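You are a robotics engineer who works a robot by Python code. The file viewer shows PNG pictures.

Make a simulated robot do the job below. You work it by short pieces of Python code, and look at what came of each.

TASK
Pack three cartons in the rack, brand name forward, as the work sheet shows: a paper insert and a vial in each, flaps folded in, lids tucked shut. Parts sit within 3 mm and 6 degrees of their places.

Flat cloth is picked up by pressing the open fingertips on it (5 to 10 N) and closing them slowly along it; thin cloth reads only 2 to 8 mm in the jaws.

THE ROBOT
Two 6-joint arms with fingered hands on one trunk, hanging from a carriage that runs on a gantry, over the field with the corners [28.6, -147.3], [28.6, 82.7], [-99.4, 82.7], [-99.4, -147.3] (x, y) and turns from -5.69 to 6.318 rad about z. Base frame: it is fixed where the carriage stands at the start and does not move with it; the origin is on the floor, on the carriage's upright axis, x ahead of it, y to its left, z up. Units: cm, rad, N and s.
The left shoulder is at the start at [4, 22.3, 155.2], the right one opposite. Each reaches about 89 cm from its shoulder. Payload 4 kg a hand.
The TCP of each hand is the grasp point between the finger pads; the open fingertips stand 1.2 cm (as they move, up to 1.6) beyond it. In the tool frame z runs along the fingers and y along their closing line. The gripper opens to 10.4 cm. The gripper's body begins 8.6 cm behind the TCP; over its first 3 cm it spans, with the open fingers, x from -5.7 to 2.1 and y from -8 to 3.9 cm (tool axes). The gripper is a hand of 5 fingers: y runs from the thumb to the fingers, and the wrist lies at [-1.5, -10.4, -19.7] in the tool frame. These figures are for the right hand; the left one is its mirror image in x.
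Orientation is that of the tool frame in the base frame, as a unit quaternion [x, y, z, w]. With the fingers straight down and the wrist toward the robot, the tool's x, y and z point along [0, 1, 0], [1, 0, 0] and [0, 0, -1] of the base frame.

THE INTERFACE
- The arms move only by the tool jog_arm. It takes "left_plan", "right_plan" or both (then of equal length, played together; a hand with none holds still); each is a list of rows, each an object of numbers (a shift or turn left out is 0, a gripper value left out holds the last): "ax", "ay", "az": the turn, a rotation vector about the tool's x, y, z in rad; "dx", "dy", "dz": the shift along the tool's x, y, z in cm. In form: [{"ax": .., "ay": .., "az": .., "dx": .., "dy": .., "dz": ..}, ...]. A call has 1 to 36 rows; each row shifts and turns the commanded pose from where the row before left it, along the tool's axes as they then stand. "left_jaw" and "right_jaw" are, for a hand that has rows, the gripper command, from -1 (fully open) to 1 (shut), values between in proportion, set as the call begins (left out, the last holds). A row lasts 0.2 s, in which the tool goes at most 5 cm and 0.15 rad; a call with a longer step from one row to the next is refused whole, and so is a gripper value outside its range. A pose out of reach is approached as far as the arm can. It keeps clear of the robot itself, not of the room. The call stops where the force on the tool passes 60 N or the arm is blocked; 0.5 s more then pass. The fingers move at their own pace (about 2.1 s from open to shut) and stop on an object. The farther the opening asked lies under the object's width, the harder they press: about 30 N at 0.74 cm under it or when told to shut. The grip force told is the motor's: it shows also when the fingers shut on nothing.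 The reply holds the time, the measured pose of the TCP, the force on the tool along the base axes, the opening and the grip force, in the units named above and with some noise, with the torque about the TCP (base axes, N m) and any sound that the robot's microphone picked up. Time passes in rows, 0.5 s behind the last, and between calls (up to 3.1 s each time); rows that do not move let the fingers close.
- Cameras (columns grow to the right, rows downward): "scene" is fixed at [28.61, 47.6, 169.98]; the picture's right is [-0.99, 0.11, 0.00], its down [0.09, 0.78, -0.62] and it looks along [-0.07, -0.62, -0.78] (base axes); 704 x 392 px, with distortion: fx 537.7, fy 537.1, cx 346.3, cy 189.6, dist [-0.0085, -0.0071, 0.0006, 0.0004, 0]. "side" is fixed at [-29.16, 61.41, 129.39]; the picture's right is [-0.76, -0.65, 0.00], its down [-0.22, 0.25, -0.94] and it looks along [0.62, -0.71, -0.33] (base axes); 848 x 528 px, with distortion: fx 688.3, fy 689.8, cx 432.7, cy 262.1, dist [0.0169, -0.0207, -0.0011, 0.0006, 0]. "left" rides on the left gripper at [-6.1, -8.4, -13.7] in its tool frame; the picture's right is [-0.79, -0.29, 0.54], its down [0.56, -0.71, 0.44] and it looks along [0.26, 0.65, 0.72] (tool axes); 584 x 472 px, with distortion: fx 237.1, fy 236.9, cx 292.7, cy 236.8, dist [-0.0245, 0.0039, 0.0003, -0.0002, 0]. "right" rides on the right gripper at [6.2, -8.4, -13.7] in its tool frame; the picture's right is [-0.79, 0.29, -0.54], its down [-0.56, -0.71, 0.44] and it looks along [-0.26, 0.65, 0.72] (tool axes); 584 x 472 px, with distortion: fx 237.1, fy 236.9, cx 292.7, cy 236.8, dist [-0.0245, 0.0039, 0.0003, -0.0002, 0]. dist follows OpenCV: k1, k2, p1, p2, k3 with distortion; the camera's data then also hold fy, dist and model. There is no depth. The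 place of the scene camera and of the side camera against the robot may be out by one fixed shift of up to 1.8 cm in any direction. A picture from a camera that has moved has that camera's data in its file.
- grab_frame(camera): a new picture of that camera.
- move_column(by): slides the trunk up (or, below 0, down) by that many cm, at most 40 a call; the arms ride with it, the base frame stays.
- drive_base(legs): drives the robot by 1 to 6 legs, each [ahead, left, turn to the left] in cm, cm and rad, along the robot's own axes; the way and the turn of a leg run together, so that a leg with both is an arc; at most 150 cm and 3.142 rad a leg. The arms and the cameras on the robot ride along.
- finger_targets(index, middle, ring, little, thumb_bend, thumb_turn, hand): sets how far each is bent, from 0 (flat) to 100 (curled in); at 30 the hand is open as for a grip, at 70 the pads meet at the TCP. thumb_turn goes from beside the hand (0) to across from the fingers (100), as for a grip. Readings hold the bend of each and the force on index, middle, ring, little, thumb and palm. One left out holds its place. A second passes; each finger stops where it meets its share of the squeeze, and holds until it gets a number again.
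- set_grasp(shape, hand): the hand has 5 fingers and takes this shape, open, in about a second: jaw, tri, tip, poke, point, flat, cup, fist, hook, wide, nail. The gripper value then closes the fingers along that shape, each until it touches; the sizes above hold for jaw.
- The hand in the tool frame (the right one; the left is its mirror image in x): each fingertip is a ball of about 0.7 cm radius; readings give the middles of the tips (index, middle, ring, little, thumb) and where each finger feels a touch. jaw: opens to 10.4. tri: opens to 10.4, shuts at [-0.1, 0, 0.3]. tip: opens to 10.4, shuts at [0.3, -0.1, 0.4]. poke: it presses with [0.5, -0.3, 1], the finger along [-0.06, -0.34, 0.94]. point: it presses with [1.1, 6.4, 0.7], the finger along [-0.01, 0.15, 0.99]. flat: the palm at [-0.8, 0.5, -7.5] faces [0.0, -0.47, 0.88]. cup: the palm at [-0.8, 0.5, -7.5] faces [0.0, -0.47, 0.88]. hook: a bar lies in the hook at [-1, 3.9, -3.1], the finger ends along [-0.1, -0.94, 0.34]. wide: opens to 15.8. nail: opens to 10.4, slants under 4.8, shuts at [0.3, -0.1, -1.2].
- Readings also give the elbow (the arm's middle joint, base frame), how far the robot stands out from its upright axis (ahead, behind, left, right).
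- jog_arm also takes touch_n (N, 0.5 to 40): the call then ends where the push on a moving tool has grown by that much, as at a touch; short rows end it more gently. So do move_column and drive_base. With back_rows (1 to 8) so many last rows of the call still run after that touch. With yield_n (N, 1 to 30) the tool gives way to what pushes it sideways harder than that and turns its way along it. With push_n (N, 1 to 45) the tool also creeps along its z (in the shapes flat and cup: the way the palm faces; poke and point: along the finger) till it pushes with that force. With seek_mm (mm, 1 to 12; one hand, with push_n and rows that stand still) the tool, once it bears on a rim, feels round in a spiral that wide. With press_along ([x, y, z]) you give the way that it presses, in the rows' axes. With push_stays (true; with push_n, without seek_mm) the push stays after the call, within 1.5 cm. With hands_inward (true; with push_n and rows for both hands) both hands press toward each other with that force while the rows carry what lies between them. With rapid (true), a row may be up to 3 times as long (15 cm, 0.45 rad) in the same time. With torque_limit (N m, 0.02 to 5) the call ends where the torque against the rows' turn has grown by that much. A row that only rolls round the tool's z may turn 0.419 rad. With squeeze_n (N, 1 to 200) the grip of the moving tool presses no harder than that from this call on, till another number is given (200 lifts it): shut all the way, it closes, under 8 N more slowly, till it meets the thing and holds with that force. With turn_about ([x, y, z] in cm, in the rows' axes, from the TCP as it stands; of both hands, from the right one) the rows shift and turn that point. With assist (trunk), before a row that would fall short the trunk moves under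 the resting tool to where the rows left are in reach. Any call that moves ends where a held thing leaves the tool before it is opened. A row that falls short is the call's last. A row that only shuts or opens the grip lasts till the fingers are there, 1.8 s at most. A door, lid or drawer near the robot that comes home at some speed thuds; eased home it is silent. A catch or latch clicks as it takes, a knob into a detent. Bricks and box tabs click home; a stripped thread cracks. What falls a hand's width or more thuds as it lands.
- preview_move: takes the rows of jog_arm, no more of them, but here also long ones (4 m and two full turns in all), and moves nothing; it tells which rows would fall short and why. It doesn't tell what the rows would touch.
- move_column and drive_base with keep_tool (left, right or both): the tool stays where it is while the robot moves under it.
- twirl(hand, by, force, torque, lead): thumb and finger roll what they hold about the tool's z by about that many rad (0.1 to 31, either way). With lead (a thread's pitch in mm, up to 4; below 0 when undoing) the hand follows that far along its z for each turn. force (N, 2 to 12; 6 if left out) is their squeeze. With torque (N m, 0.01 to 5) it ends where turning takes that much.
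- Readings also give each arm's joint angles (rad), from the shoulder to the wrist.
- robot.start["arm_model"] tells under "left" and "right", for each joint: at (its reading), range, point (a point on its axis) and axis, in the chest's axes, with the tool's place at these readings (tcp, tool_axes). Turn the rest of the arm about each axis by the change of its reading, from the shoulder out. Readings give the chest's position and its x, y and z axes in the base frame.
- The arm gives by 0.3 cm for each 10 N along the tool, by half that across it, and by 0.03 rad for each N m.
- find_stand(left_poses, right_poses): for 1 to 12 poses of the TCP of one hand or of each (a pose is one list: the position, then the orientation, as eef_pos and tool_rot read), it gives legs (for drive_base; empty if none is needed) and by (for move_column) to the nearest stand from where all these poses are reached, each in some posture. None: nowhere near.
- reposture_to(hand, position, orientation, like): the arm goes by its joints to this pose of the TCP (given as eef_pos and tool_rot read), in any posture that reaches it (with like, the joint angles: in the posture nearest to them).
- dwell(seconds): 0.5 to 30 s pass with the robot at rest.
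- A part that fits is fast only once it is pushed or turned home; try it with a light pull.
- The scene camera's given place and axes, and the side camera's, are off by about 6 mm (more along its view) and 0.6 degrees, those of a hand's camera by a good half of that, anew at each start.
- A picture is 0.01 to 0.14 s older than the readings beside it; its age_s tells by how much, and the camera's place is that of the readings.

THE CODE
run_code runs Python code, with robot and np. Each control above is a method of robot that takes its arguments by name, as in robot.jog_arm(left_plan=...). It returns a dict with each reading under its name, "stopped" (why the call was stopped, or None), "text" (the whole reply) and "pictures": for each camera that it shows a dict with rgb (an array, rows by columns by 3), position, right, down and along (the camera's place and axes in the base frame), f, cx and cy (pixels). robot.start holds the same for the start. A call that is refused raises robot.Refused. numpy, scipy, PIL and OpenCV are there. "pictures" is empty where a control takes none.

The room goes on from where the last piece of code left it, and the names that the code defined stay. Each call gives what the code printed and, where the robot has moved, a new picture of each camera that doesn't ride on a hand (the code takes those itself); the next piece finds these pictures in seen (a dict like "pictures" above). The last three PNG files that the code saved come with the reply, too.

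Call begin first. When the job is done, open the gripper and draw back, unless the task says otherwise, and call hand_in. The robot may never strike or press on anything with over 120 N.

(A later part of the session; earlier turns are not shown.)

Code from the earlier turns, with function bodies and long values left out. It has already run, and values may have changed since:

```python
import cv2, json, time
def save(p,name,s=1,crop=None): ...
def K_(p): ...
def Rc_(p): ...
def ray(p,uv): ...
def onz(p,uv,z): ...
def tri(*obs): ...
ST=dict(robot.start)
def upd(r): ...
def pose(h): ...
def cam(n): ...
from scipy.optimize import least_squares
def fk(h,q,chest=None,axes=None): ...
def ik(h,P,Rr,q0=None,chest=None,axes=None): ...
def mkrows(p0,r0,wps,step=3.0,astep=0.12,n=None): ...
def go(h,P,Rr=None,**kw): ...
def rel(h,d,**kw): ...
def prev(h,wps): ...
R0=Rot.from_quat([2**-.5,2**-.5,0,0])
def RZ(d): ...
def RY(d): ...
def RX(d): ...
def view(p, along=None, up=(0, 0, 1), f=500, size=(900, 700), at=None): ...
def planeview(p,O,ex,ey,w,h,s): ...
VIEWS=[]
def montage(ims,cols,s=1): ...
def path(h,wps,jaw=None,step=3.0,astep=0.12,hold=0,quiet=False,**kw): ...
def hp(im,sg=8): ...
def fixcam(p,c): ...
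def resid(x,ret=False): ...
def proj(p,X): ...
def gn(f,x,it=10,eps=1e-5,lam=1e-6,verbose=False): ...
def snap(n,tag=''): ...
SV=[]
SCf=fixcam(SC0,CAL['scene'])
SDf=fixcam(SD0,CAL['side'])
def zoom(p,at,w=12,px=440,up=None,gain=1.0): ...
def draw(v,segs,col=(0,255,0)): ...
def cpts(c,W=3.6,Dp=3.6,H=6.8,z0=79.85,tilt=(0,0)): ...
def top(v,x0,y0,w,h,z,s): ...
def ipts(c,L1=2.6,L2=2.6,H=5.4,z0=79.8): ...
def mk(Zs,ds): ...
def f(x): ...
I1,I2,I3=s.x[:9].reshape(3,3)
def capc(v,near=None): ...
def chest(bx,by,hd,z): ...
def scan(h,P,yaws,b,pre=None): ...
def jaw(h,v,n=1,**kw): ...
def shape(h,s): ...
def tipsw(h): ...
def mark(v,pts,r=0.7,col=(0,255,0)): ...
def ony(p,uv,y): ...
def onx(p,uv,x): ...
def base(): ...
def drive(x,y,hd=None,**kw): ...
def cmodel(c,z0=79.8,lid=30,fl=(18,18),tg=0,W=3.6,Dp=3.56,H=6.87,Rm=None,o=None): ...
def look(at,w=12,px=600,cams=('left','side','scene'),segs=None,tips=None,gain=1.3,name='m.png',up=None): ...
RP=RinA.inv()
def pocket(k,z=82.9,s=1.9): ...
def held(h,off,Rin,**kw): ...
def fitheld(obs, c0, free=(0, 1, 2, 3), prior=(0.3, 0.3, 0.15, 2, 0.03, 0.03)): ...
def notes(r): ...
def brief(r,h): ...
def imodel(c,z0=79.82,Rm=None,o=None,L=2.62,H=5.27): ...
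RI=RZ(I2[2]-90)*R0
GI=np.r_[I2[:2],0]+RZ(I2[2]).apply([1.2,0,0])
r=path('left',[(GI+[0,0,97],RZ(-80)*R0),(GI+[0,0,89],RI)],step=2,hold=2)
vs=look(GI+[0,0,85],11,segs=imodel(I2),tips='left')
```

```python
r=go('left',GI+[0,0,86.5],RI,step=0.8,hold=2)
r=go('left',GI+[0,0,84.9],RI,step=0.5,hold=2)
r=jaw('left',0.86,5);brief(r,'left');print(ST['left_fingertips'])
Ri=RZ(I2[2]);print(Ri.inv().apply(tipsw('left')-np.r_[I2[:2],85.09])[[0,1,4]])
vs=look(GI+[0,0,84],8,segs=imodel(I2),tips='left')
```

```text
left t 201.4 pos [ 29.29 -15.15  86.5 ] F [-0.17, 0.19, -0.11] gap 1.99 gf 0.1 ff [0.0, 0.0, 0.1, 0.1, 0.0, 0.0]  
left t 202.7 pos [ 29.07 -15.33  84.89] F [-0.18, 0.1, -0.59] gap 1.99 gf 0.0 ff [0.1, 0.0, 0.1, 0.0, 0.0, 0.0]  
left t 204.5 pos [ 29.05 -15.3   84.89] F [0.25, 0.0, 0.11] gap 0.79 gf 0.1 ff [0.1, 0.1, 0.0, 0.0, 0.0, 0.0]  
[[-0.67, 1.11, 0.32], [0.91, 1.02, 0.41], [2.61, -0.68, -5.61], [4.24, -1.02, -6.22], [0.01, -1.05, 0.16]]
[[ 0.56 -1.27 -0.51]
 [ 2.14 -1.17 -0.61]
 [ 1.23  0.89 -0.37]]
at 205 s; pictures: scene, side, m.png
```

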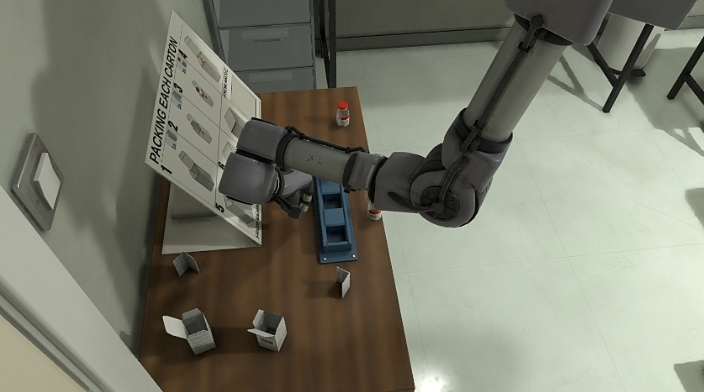

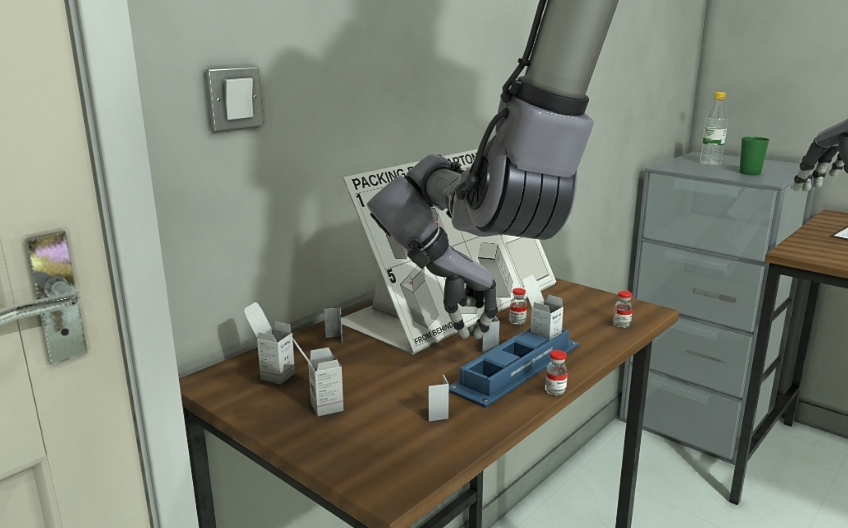

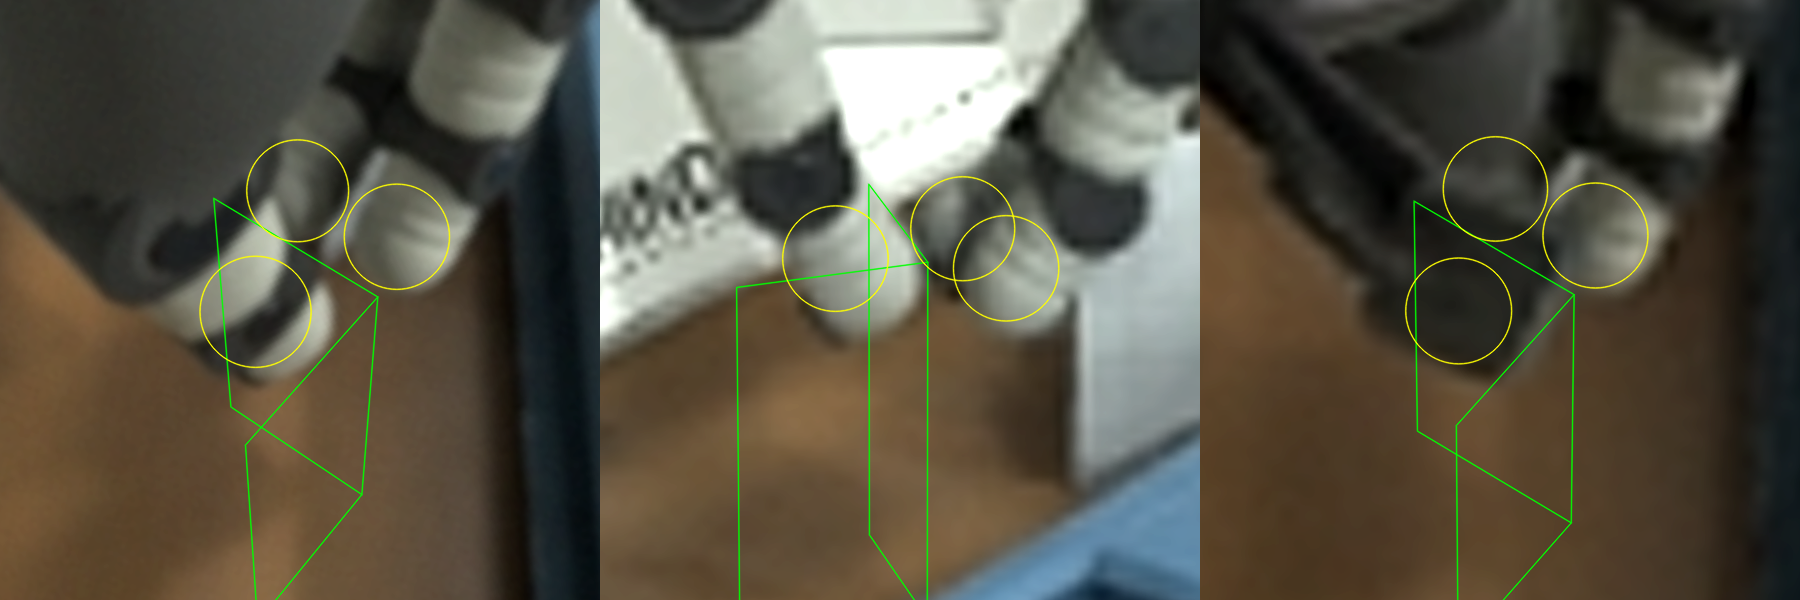

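```python
v0=snap('side');v1=snap('left')
r=rel('left',[0,0,8],step=1.0,hold=2)
vs=look([29,-19,83],16,segs=imodel(I2))
save(montage([zoom(v0,[29,-19,84],16,700),zoom(v1,[29,-19,84],20,700,gain=1.3)],2),'m2.png')
```

```text
left t 206.7 pos [ 28.92 -15.22  92.9 ] F [-0.12, -0.07, 0.25] gap 0.76 gf 0.0 ff [0.0, 0.0, 0.0, 0.0, 0.0, 0.0]
at 207 s; pictures: scene, side, m.png, m2.png
```

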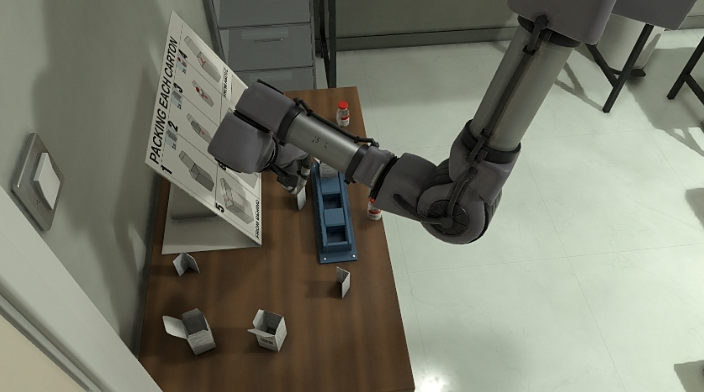

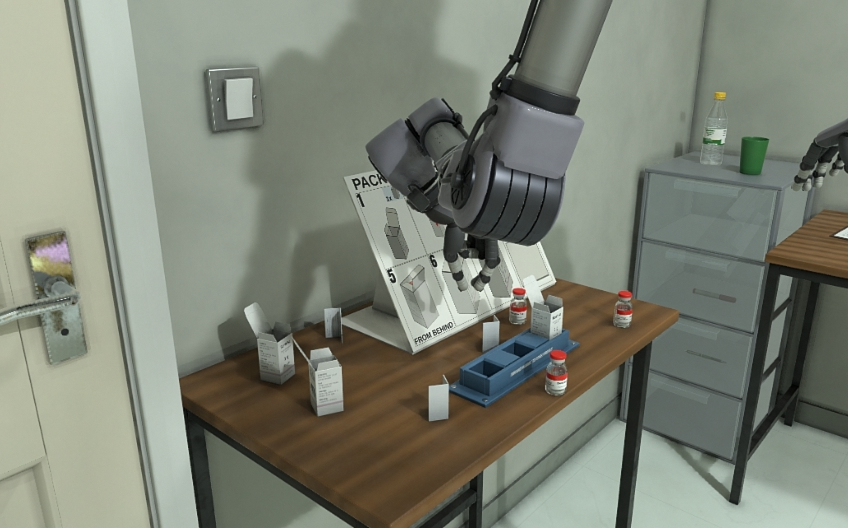

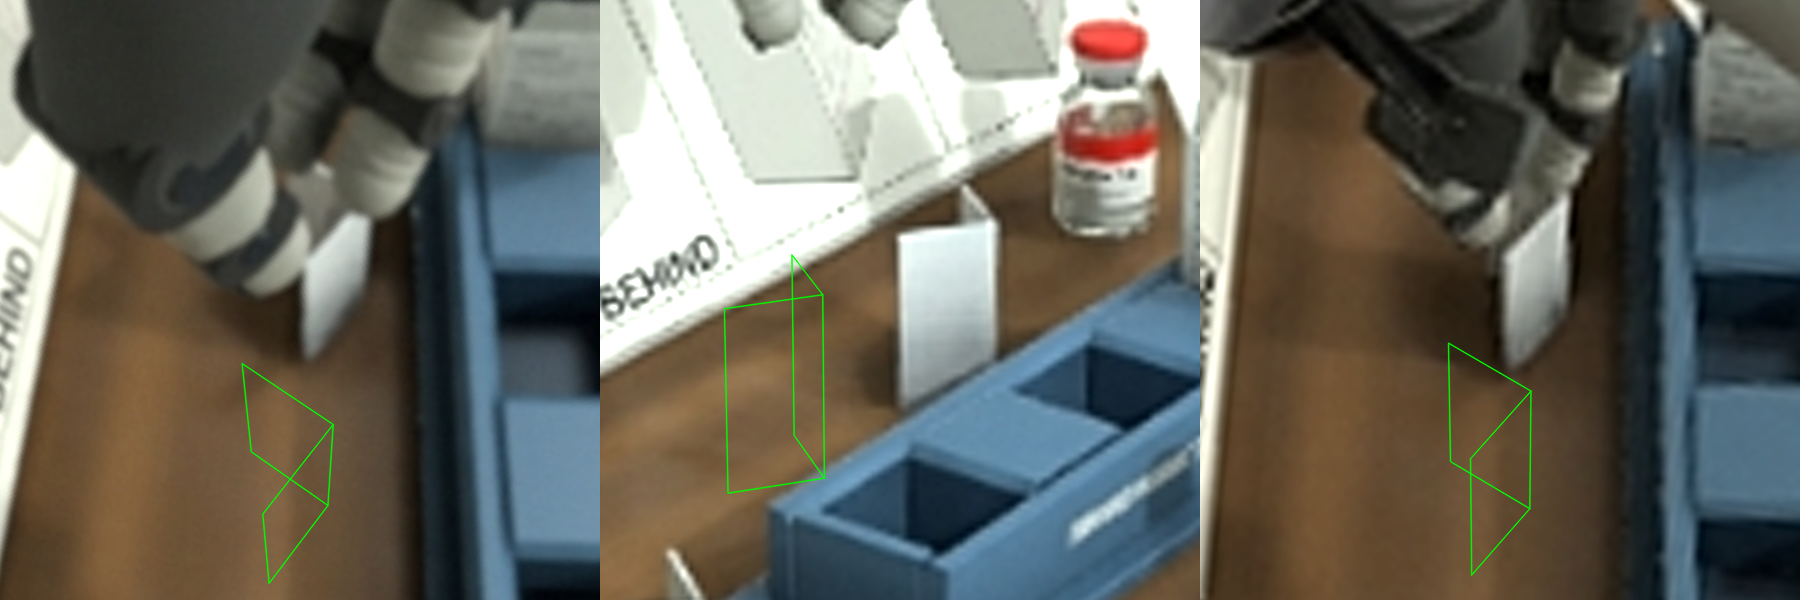

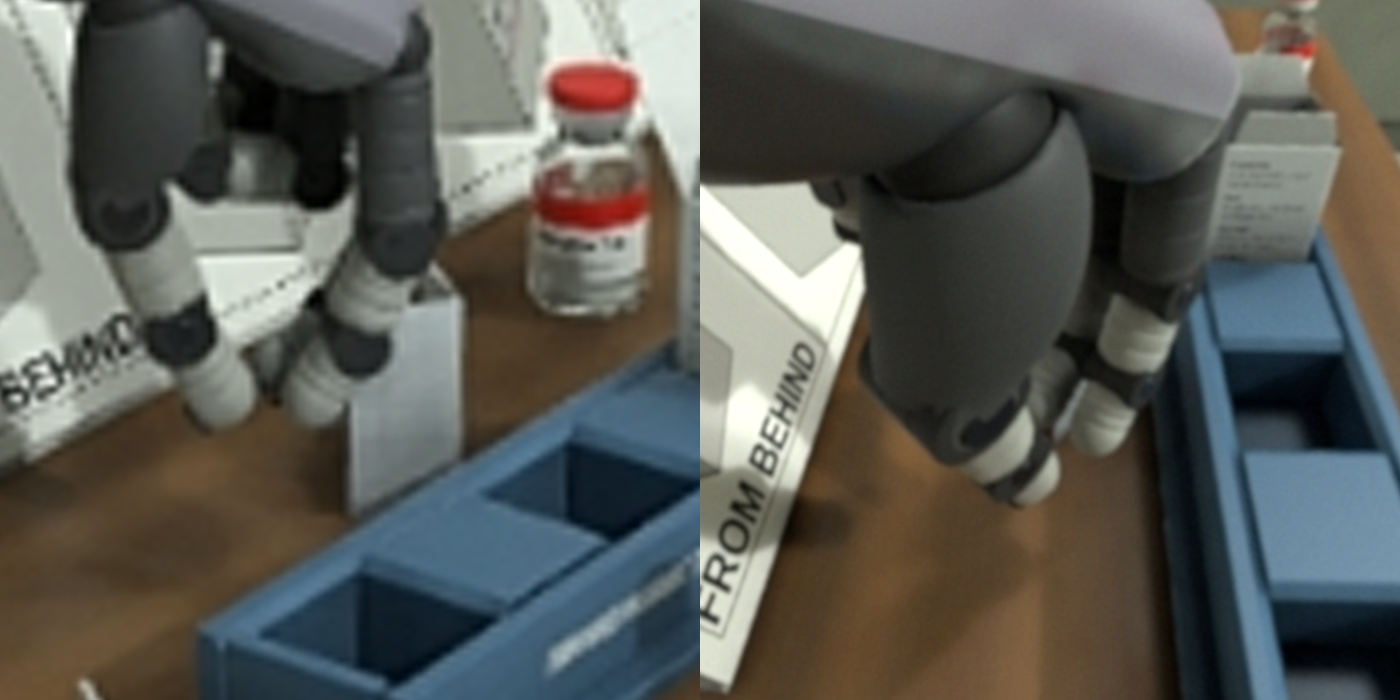

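```python
r=go('left',[31,-26,96],RZ(-105)*R0,hold=2)
va=snap('left');vsd=snap('side');vsc=snap('scene')
r=go('left',[33,-24,95],RZ(-125)*R0,hold=2)
vb=snap('left')
ZN=[zoom(v,[28,-21,82.5],8,500,gain=1.3) for v in (va,vb,vsd,vsc)]
save(montage(ZN,4),'m.png')
```

```text
left t 208.0 pos [ 31.12 -26.1   95.99] F [0.53, -0.45, -0.06] gap 0.76 gf 0.1 ff [0.1, 0.0, 0.1, 0.0, 0.0, 0.1]  
left t 209.0 pos [ 32.83 -24.05  95.02] F [-0.24, -0.25, 0.04] gap 0.76 gf 0.1 ff [0.0, 0.0, 0.0, 0.1, 0.0, 0.1]
at 209 s; pictures: scene, side, m.png
```

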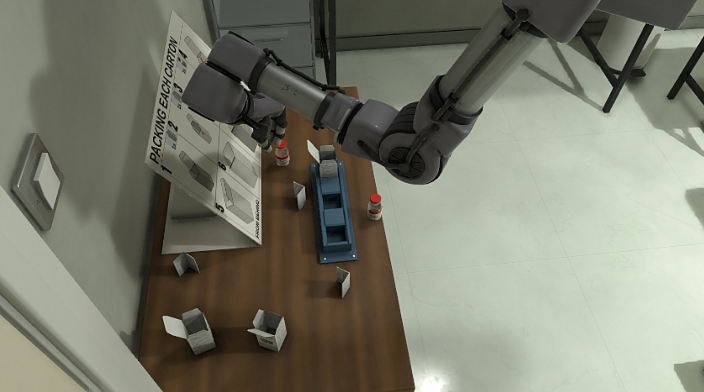

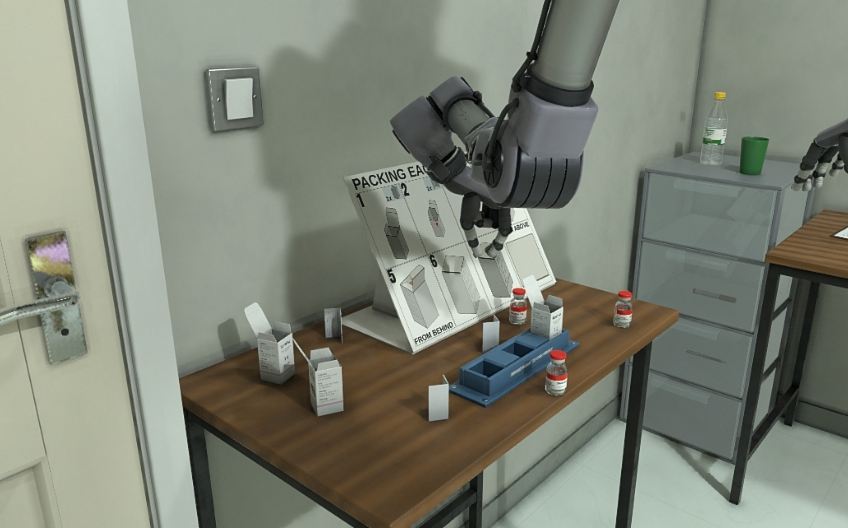

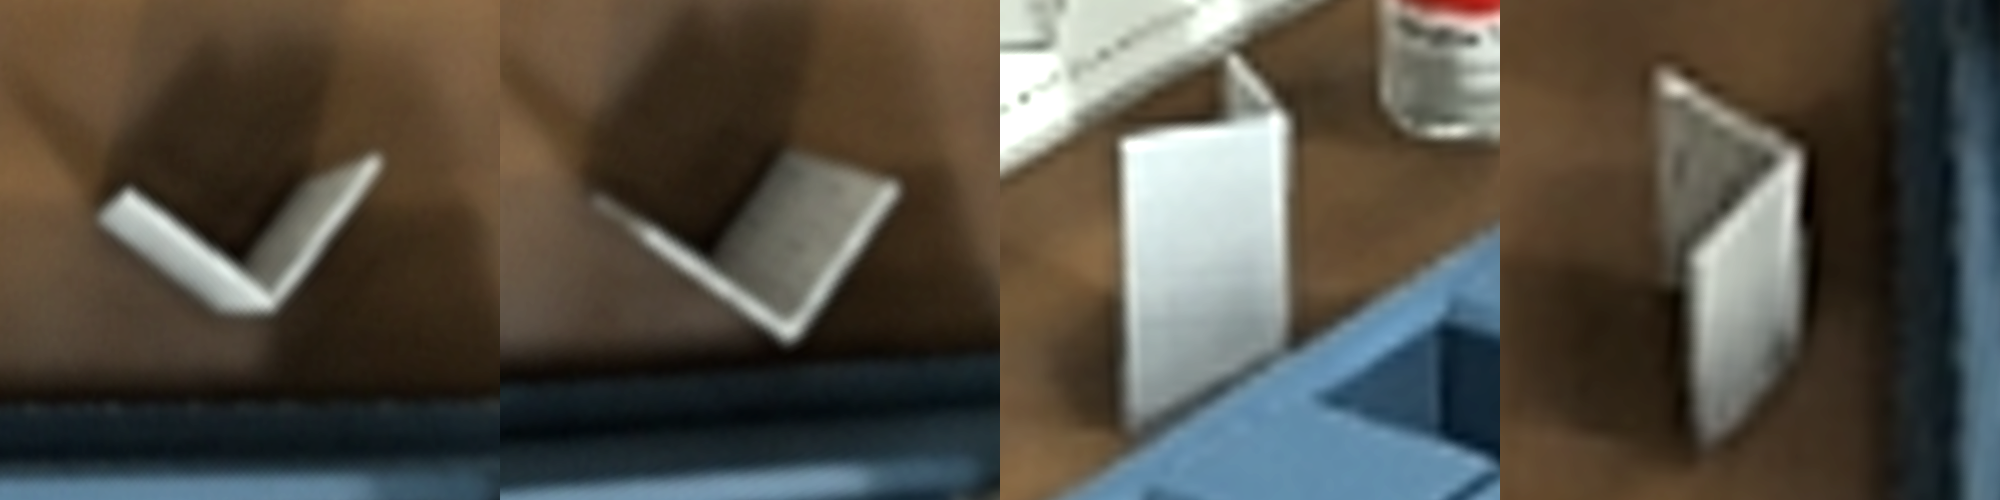

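```python
def fitins(obs,c0,z0=79.82):
    def f(x):
        d=ipts(x,2.62,2.62,5.27,z0);return np.concatenate([(proj(v,d[n])-uv)/v['f']*np.linalg.norm(d[n]-v['position'])/0.05 for v,n,uv in obs])
    s=least_squares(f,c0,loss='soft_l1');print('insert',s.x,np.abs(s.fun).mean()*.05);return s.x
I2old=I2.copy()
I2=fitins(mk(ZN,[{'2t':(126,190),'2b':(101,214),'ct':(272,307),'1t':(378,157),'cb':(220,311)},{'2t':(143,233),'2b':(96,200),'ct':(290,340),'1t':(396,186),'1b':(288,150)},{'2t':(123,144),'ct':(282,117),'1t':(229,58),'2b':(127,430)},{'1t':(160,73),'ct':(298,155),'2t':(192,258),'2b':(198,448)}]),[27,-21,-35])
def legview(v,c,leg=1,s=70):
    a=RZ(c[2]).apply([1,0,0]);b=RZ(c[2]).apply([0,1,0]);o=np.array([c[0],c[1],85.09+.2])
    if leg==1: im=planeview(v,o+a*2.8+b*.07,-a,[0,0,-1],3,5.7,s)
    else: im=planeview(v,o-b*.2+a*.07,b,[0,0,-1],3,5.7,s)
    g=cv2.cvtColor(im,cv2.COLOR_RGB2GRAY).astype(np.float32);g=g/(cv2.GaussianBlur(g,(0,0),20)+1)
    return np.repeat(np.clip(128+(g-1)*600,0,255)[...,None],3,2)
save(montage([legview(vb,I2),legview(vsc,I2),legview(SV[4],I2old),legview(SCf,I2old),legview(SV[4],I1),legview(SDf,I3),legview(SV[3],I3),legview(SCf,I3)],8),'m.png')
```

```text
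insert [ 27.2  -20.88 -36.88] 0.07155355507983267
at 209 s; pictures: m.png
```

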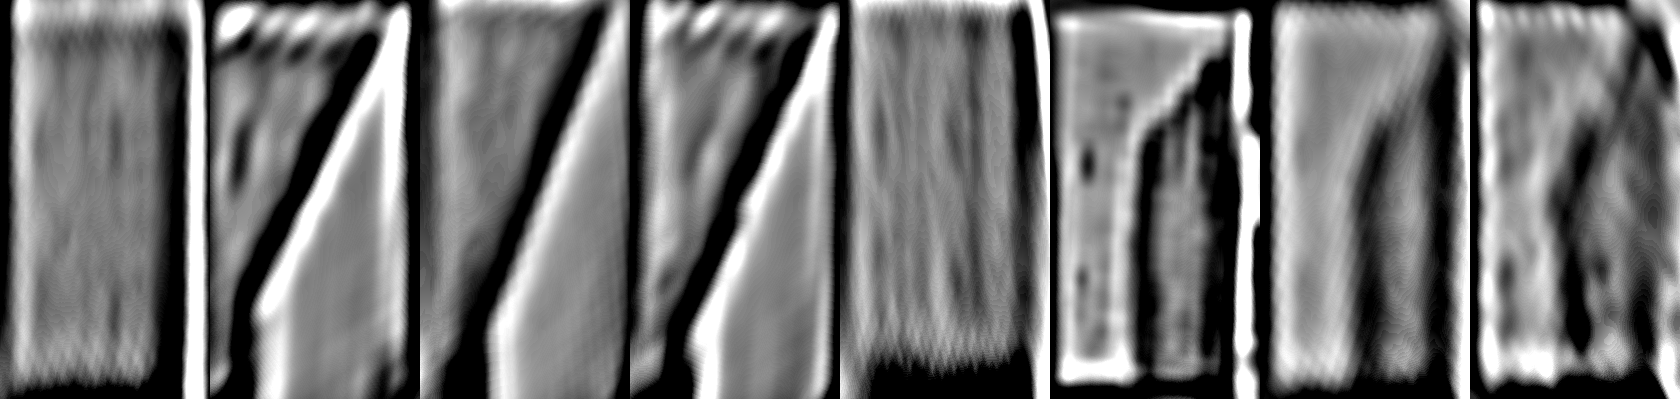

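```python
r=go('left',[29,-17,98],RZ(-125)*R0)
drive(-24,0,-35)
jaw('left',0.55,5)
RI=RZ(I1[2]-90)*R0;GI=np.r_[I1[:2],0]+RZ(I1[2]).apply([1.35,0,0])
r=path('left',[(GI+[0,0,92],RI),(GI+[0,0,87],RI)],step=1.5,hold=2);print(ST['left_joint angles'],ST['left_fingertips'])
def relins(c): print('tips in insert frame',RZ(c[2]).inv().apply(tipsw('left')-np.r_[c[:2],85.09])[[0,1,4]].round(2).tolist())
relins(I1)
vs=look(GI+[0,0,84.5],8,segs=imodel(I1),tips='left')
```

```text
left t 210.1 pos [ 29.2  -16.93  98.18] F [0.1, 0.0, 0.3] gap 0.76 gf 0.1 ff [0.0, 0.0, 0.1, 0.0, 0.0, 0.0]  
base [-24.17   0.04 -34.9 ] None []
left t 215.7 pos [21.59 -1.05 86.79] F [0.24, 0.41, -0.73] gap 2.29 gf 0.1 ff [0.1, 0.1, 0.0, 0.1, 0.0, 0.0]  
[0.065, 0.211, 0.0, 1.487, 0.86, -1.576, -1.604] [[-0.7, 1.95, 0.35], [0.94, 1.85, 0.39], [2.61, -0.68, -5.61], [4.24, -1.02, -6.22], [-0.08, -1.87, 0.27]]
tips in insert frame [[0.52, -2.04, 1.36], [2.16, -1.94, 1.32], [1.16, 1.78, 1.42]]
at 216 s; pictures: scene, side, m.png
```

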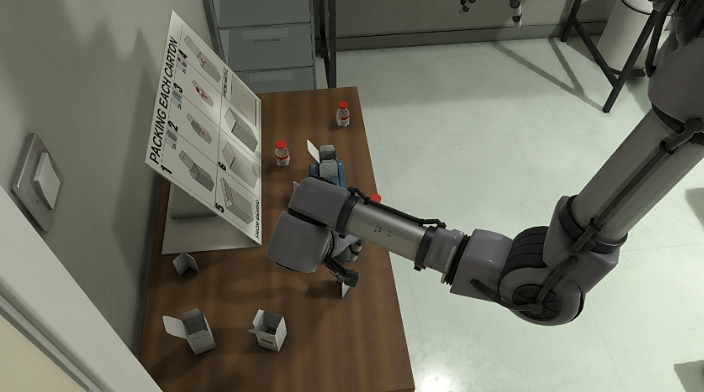

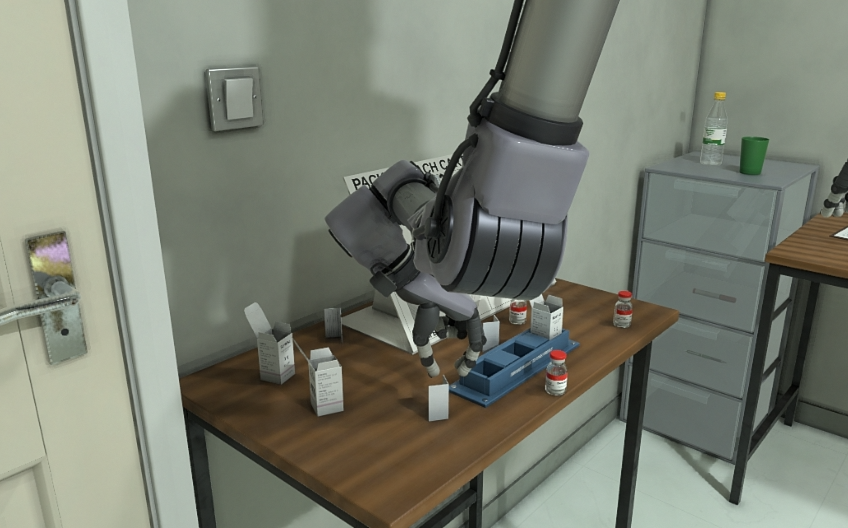

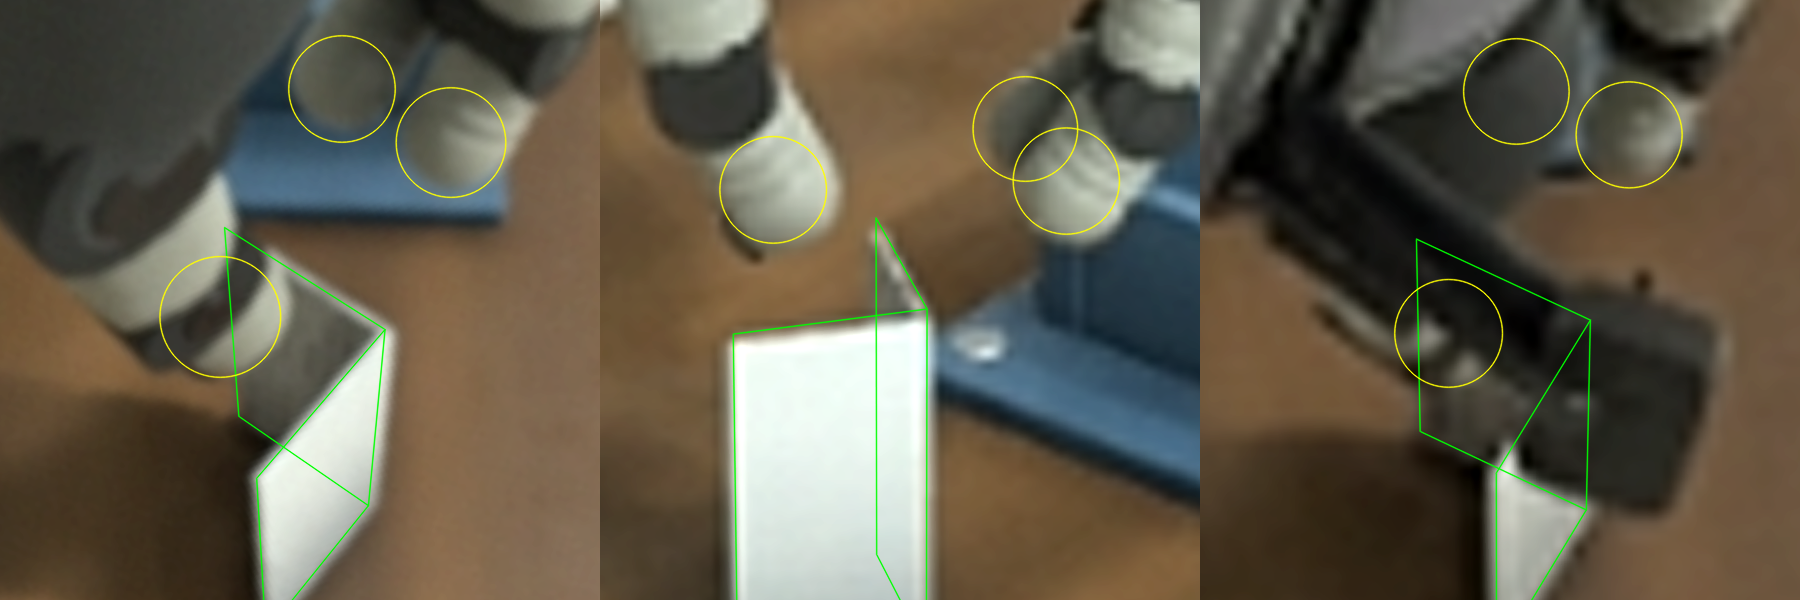

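```python
Ri=RZ(I1[2]);r=rel('left',Ri.apply([0.18,0.1,0]),hold=1)
def patch(at): return cv2.GaussianBlur(cv2.cvtColor(zoom(snap('side'),at,4,120)['rgb'],cv2.COLOR_RGB2GRAY).astype(np.float32),(0,0),2)
p0=patch(np.r_[I1[:2]+[.5,.8],81.5]);ims=[]
for i in range(5):
    r=rel('left',[0,0,-0.37],step=0.2,hold=1,quiet=True)
    p1=patch(np.r_[I1[:2]+[.5,.8],81.5]);c=cv2.matchTemplate(p0,p1,cv2.TM_CCOEFF_NORMED)[0,0];print(i,c,ST['left_finger forces']);relins(I1)
    ims.append(mark(draw(zoom(snap('left'),GI+[0,0,84.5],6,360,gain=1.3),imodel(I1)),tipsw('left')))
    if c<0.95: break
ims.append(mark(draw(zoom(snap('side'),GI+[0,0,84.5],6,360,gain=1.),imodel(I1)),tipsw('left')))
save(montage(ims,3),'m.png')
```

```text
left t 216.3 pos [21.92 -1.04 86.95] F [0.0, 0.5, 0.0] gap 2.29 gf 0.0 ff [0.0, 0.0, 0.1, 0.1, 0.1, 0.1]  
0 0.9999091 [0.1, 0.0, 0.1, 0.0, 0.0, 0.0]
tips in insert frame [[0.73, -1.98, 1.09], [2.37, -1.88, 1.05], [1.35, 1.84, 1.15]]
1 0.999854 [0.0, 0.0, 0.1, 0.0, 0.1, 0.0]
tips in insert frame [[0.84, -1.89, 0.85], [2.48, -1.8, 0.81], [1.46, 1.93, 0.91]]
2 0.9997933 [0.0, 0.0, 0.0, 0.0, 0.0, 0.1]
tips in insert frame [[0.63, -1.74, 0.47], [2.27, -1.65, 0.43], [1.26, 2.08, 0.55]]
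3 0.99965066 [0.1, 0.0, 0.1, 0.0, 0.0, 0.0]
tips in insert frame [[0.77, -1.88, 0.06], [2.42, -1.79, 0.02], [1.41, 1.94, 0.14]]
4 0.9996179 [0.0, 0.1, 0.0, 0.0, 0.0, 0.0]
tips in insert frame [[0.71, -1.87, -0.18], [2.35, -1.77, -0.22], [1.34, 1.95, -0.1]]
at 220 s; pictures: scene, side, m.png
```

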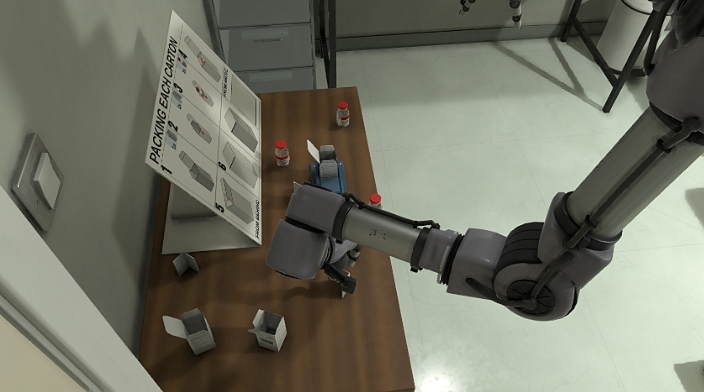

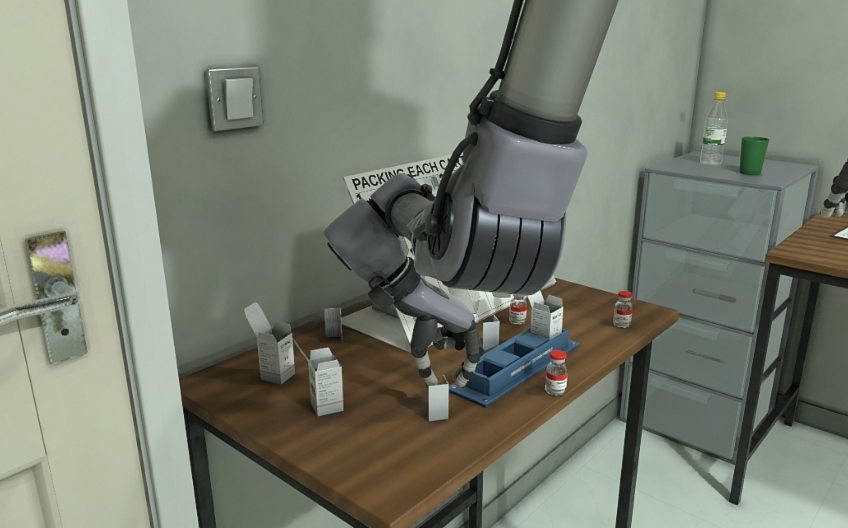

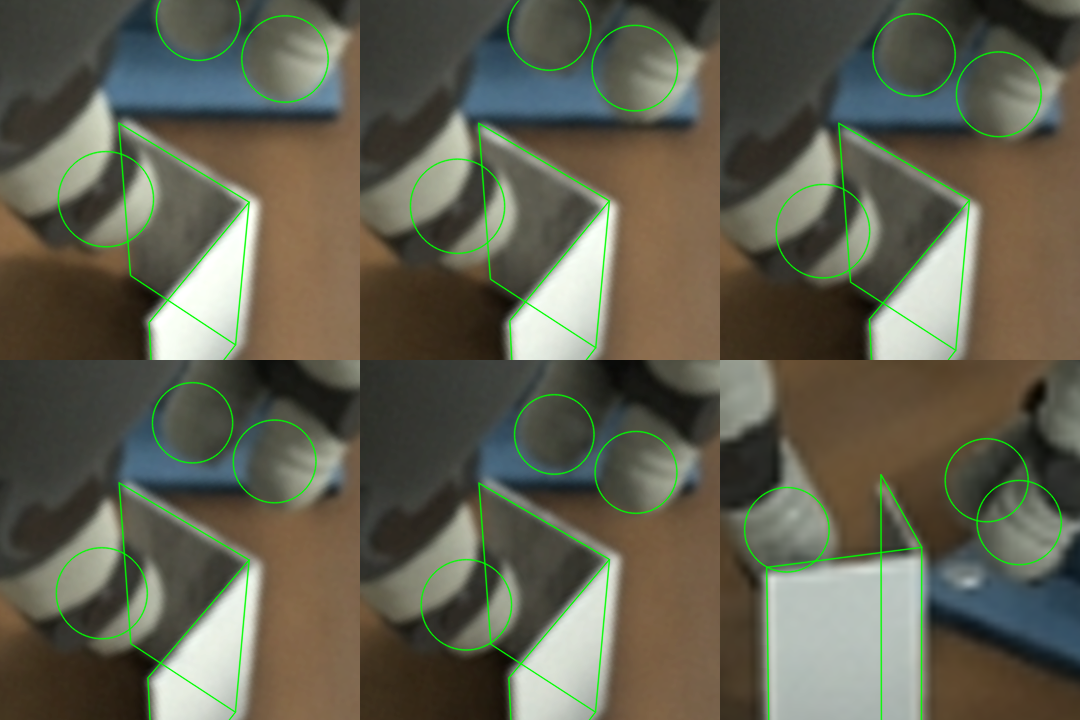

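```python
for v in [v for v in VIEWS if v['name']=='left'][-7:]:
    p,q=v['tcp'];print(q.inv().apply(v['position']-p),p)
r=rel('left',[0,0,-0.4],step=0.2,hold=1);relins(I1)
ims=[]
for j in (0.63,0.71,0.79):
    jaw('left',j,3)
    p1=patch(np.r_[I1[:2]+[.5,.8],81.5]);c=cv2.matchTemplate(p0,p1,cv2.TM_CCOEFF_NORMED)[0,0];print(j,c,ST['left_finger_gap'],ST['left_finger forces'],ST['left_bend']);relins(I1)
    ims.append(mark(draw(zoom(snap('left'),GI+[0,0,84.5],6,400,gain=1.3),imodel(I1)),tipsw('left')))
    ims.append(mark(draw(zoom(snap('side'),GI+[0,0,84.5],6,400,gain=1.),imodel(I1)),tipsw('left')))
    if c<0.95: break
save(montage(ims[::2]+ims[1::2],len(ims)//2),'m.png')
```

```text
[ -6.23  -8.31 -13.6 ] [ 32.83 -24.05  95.02]
[ -6.21  -8.25 -13.77] [21.59 -1.05 86.79]
[ -6.22  -8.32 -13.74] [21.79 -1.12 86.52]
[ -6.38  -8.37 -13.62] [21.93 -1.11 86.28]
[ -6.24  -8.26 -13.55] [21.85 -0.87 85.91]
[ -6.47  -8.37 -13.7 ] [21.89 -1.07 85.5 ]
[ -6.23  -8.27 -13.59] [21.84 -1.02 85.26]
left t 220.6 pos [22.02 -1.11 84.79] F [-0.6, -0.5, -0.2] gap 2.29 gf 0.0 ff [0.0, 0.0, 0.0, 0.1, 0.0, 0.0]  
tips in insert frame [[0.91, -1.84, -0.65], [2.55, -1.74, -0.69], [1.54, 1.98, -0.57]]
0.63 0.99954504 2.17 [0.0, 0.1, 0.0, 0.1, 0.1, 0.0] [63.0, 63.0, 95.0, 96.0, 61.0, 100.0]
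tips in insert frame [[0.97, -1.49, -0.72], [2.65, -1.6, -0.68], [1.67, 1.96, -0.5]]
0.71 0.9995681 1.46 [0.0, 0.1, 0.0, 0.0, 0.1, 0.0] [64.0, 64.0, 95.0, 96.0, 64.0, 100.0]
tips in insert frame [[0.89, -1.32, -0.7], [2.63, -1.34, -0.79], [1.61, 1.73, -0.67]]
0.79 0.99956876 1.19 [0.1, 0.1, 0.1, 0.0, 0.0, 0.0] [66.0, 66.0, 95.0, 96.0, 66.0, 100.0]
tips in insert frame [[0.89, -1.22, -0.71], [2.67, -1.11, -0.72], [1.67, 1.41, -0.67]]
at 224 s; pictures: scene, side, m.png
```

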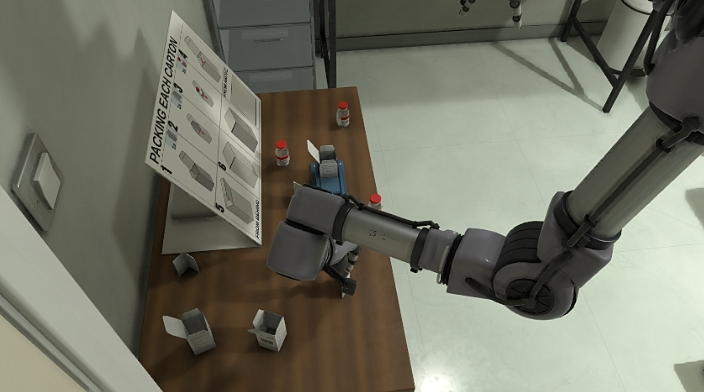

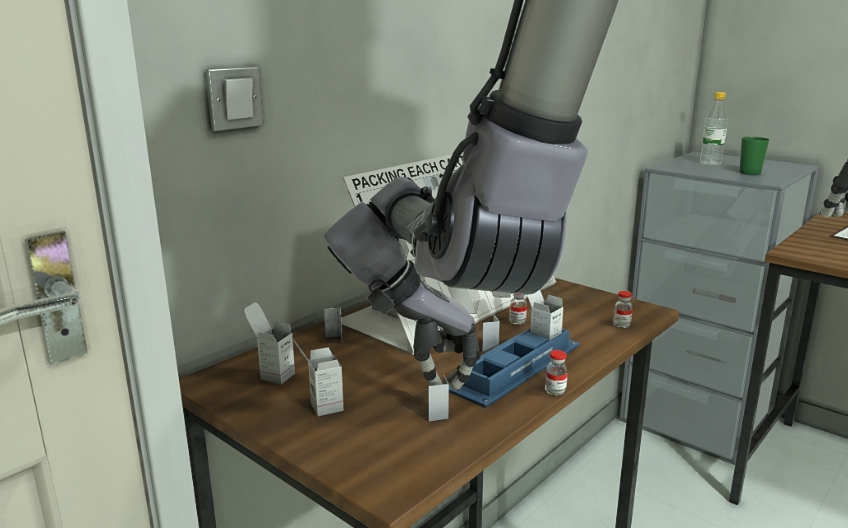

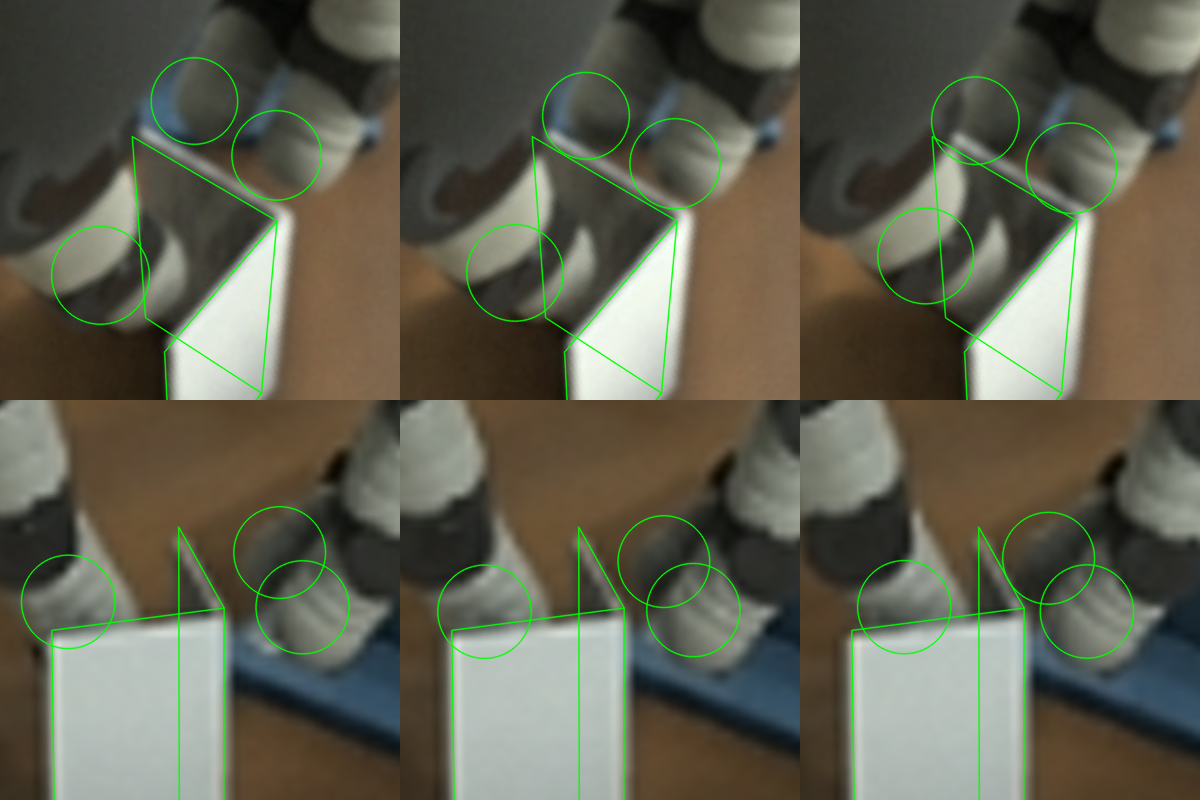

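```python
def step_ins(c,p0,at):
    p1=patch(np.r_[c[:2]+RZ(c[2]).apply([0,1,0])[:2],81.5] if False else at);cc=cv2.matchTemplate(p0,p1,cv2.TM_CCOEFF_NORMED)[0,0];print(cc,ST['left_finger_gap'],ST['left_finger forces'],ST['left_bend']);relins(c);return cc
at=np.r_[I1[:2]+[.5,.8],81.5]
r=rel('left',Ri.apply([-0.18,0,0]),hold=1);step_ins(I1,p0,at)
ims=[zoom(snap('left'),GI+[0,0,84.5],6,400,gain=1.3),zoom(snap('side'),GI+[0,0,84.5],6,400)]
jaw('left',0.87,3);step_ins(I1,p0,at)
ims+=[zoom(snap('left'),GI+[0,0,84.5],6,400,gain=1.3),zoom(snap('side'),GI+[0,0,84.5],6,400)]
save(montage(ims,4),'m.png')
```

```text
left t 224.7 pos [21.74 -1.04 84.96] F [-0.3, -0.5, 0.5] gap 1.1 gf 0.0 ff [0.1, 0.0, 0.1, 0.1, 0.0, 0.1]  
0.9995433 1.1 [0.1, 0.0, 0.1, 0.1, 0.0, 0.1] [66.0, 66.0, 95.0, 96.0, 66.0, 100.0]
tips in insert frame [[0.62, -1.32, -0.53], [2.4, -1.22, -0.54], [1.4, 1.3, -0.49]]
0.99956435 0.74 [0.0, 0.1, 0.0, 0.0, 0.1, 0.1] [67.0, 68.0, 95.0, 96.0, 67.0, 100.0]
tips in insert frame [[0.74, -1.09, -0.54], [2.38, -1.0, -0.54], [1.4, 1.15, -0.45]]
at 226 s; pictures: scene, side, m.png
```

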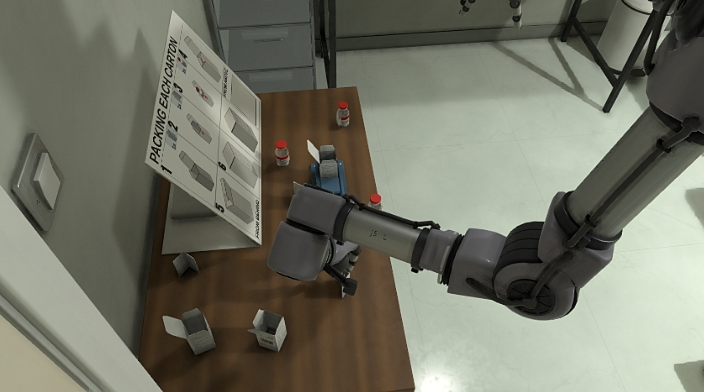

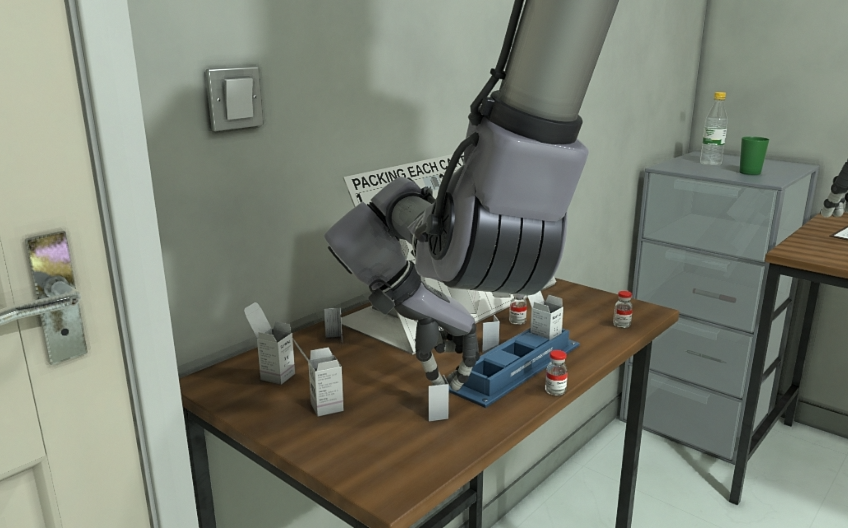

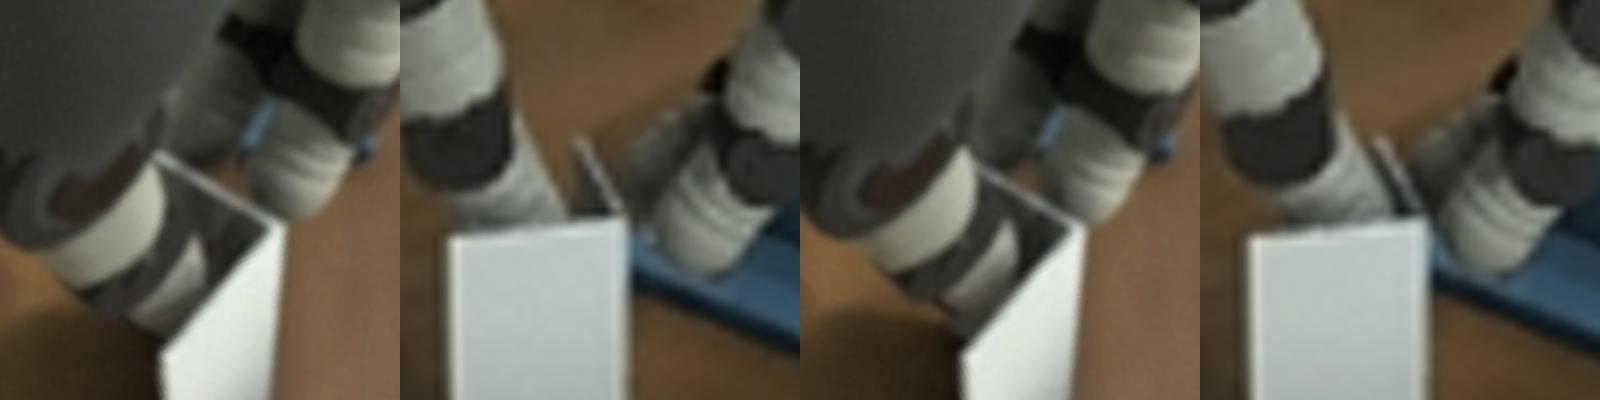

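```python
r=jaw('left',1,5,squeeze_n=3);brief(r,'left');step_ins(I1,p0,at)
vs=look(GI+[0,0,83.5],9,segs=imodel(I1),cams=('left','side'))
```

```text
left t 227.1 pos [21.76 -1.05 84.97] F [-0.06, 0.05, 0.13] gap 0.01 gf 2.4 ff [1.2, 1.1, 0.0, 0.0, 2.3, 0.0]  
   > left_touch: [[-0.77, 0.21, 0.41], [0.91, 0.03, 0.46], -, -, [0.12, -0.05, 0.27]]
0.9000559 0.01 [1.2, 1.1, 0.0, 0.0, 2.3, 0.0] [70.0, 70.0, 98.0, 99.0, 70.0, 100.0]
tips in insert frame [[0.78, -0.83, -0.49], [2.31, -0.61, -0.55], [1.36, 0.64, -0.52]]
at 227 s; pictures: scene, side, m.png
```

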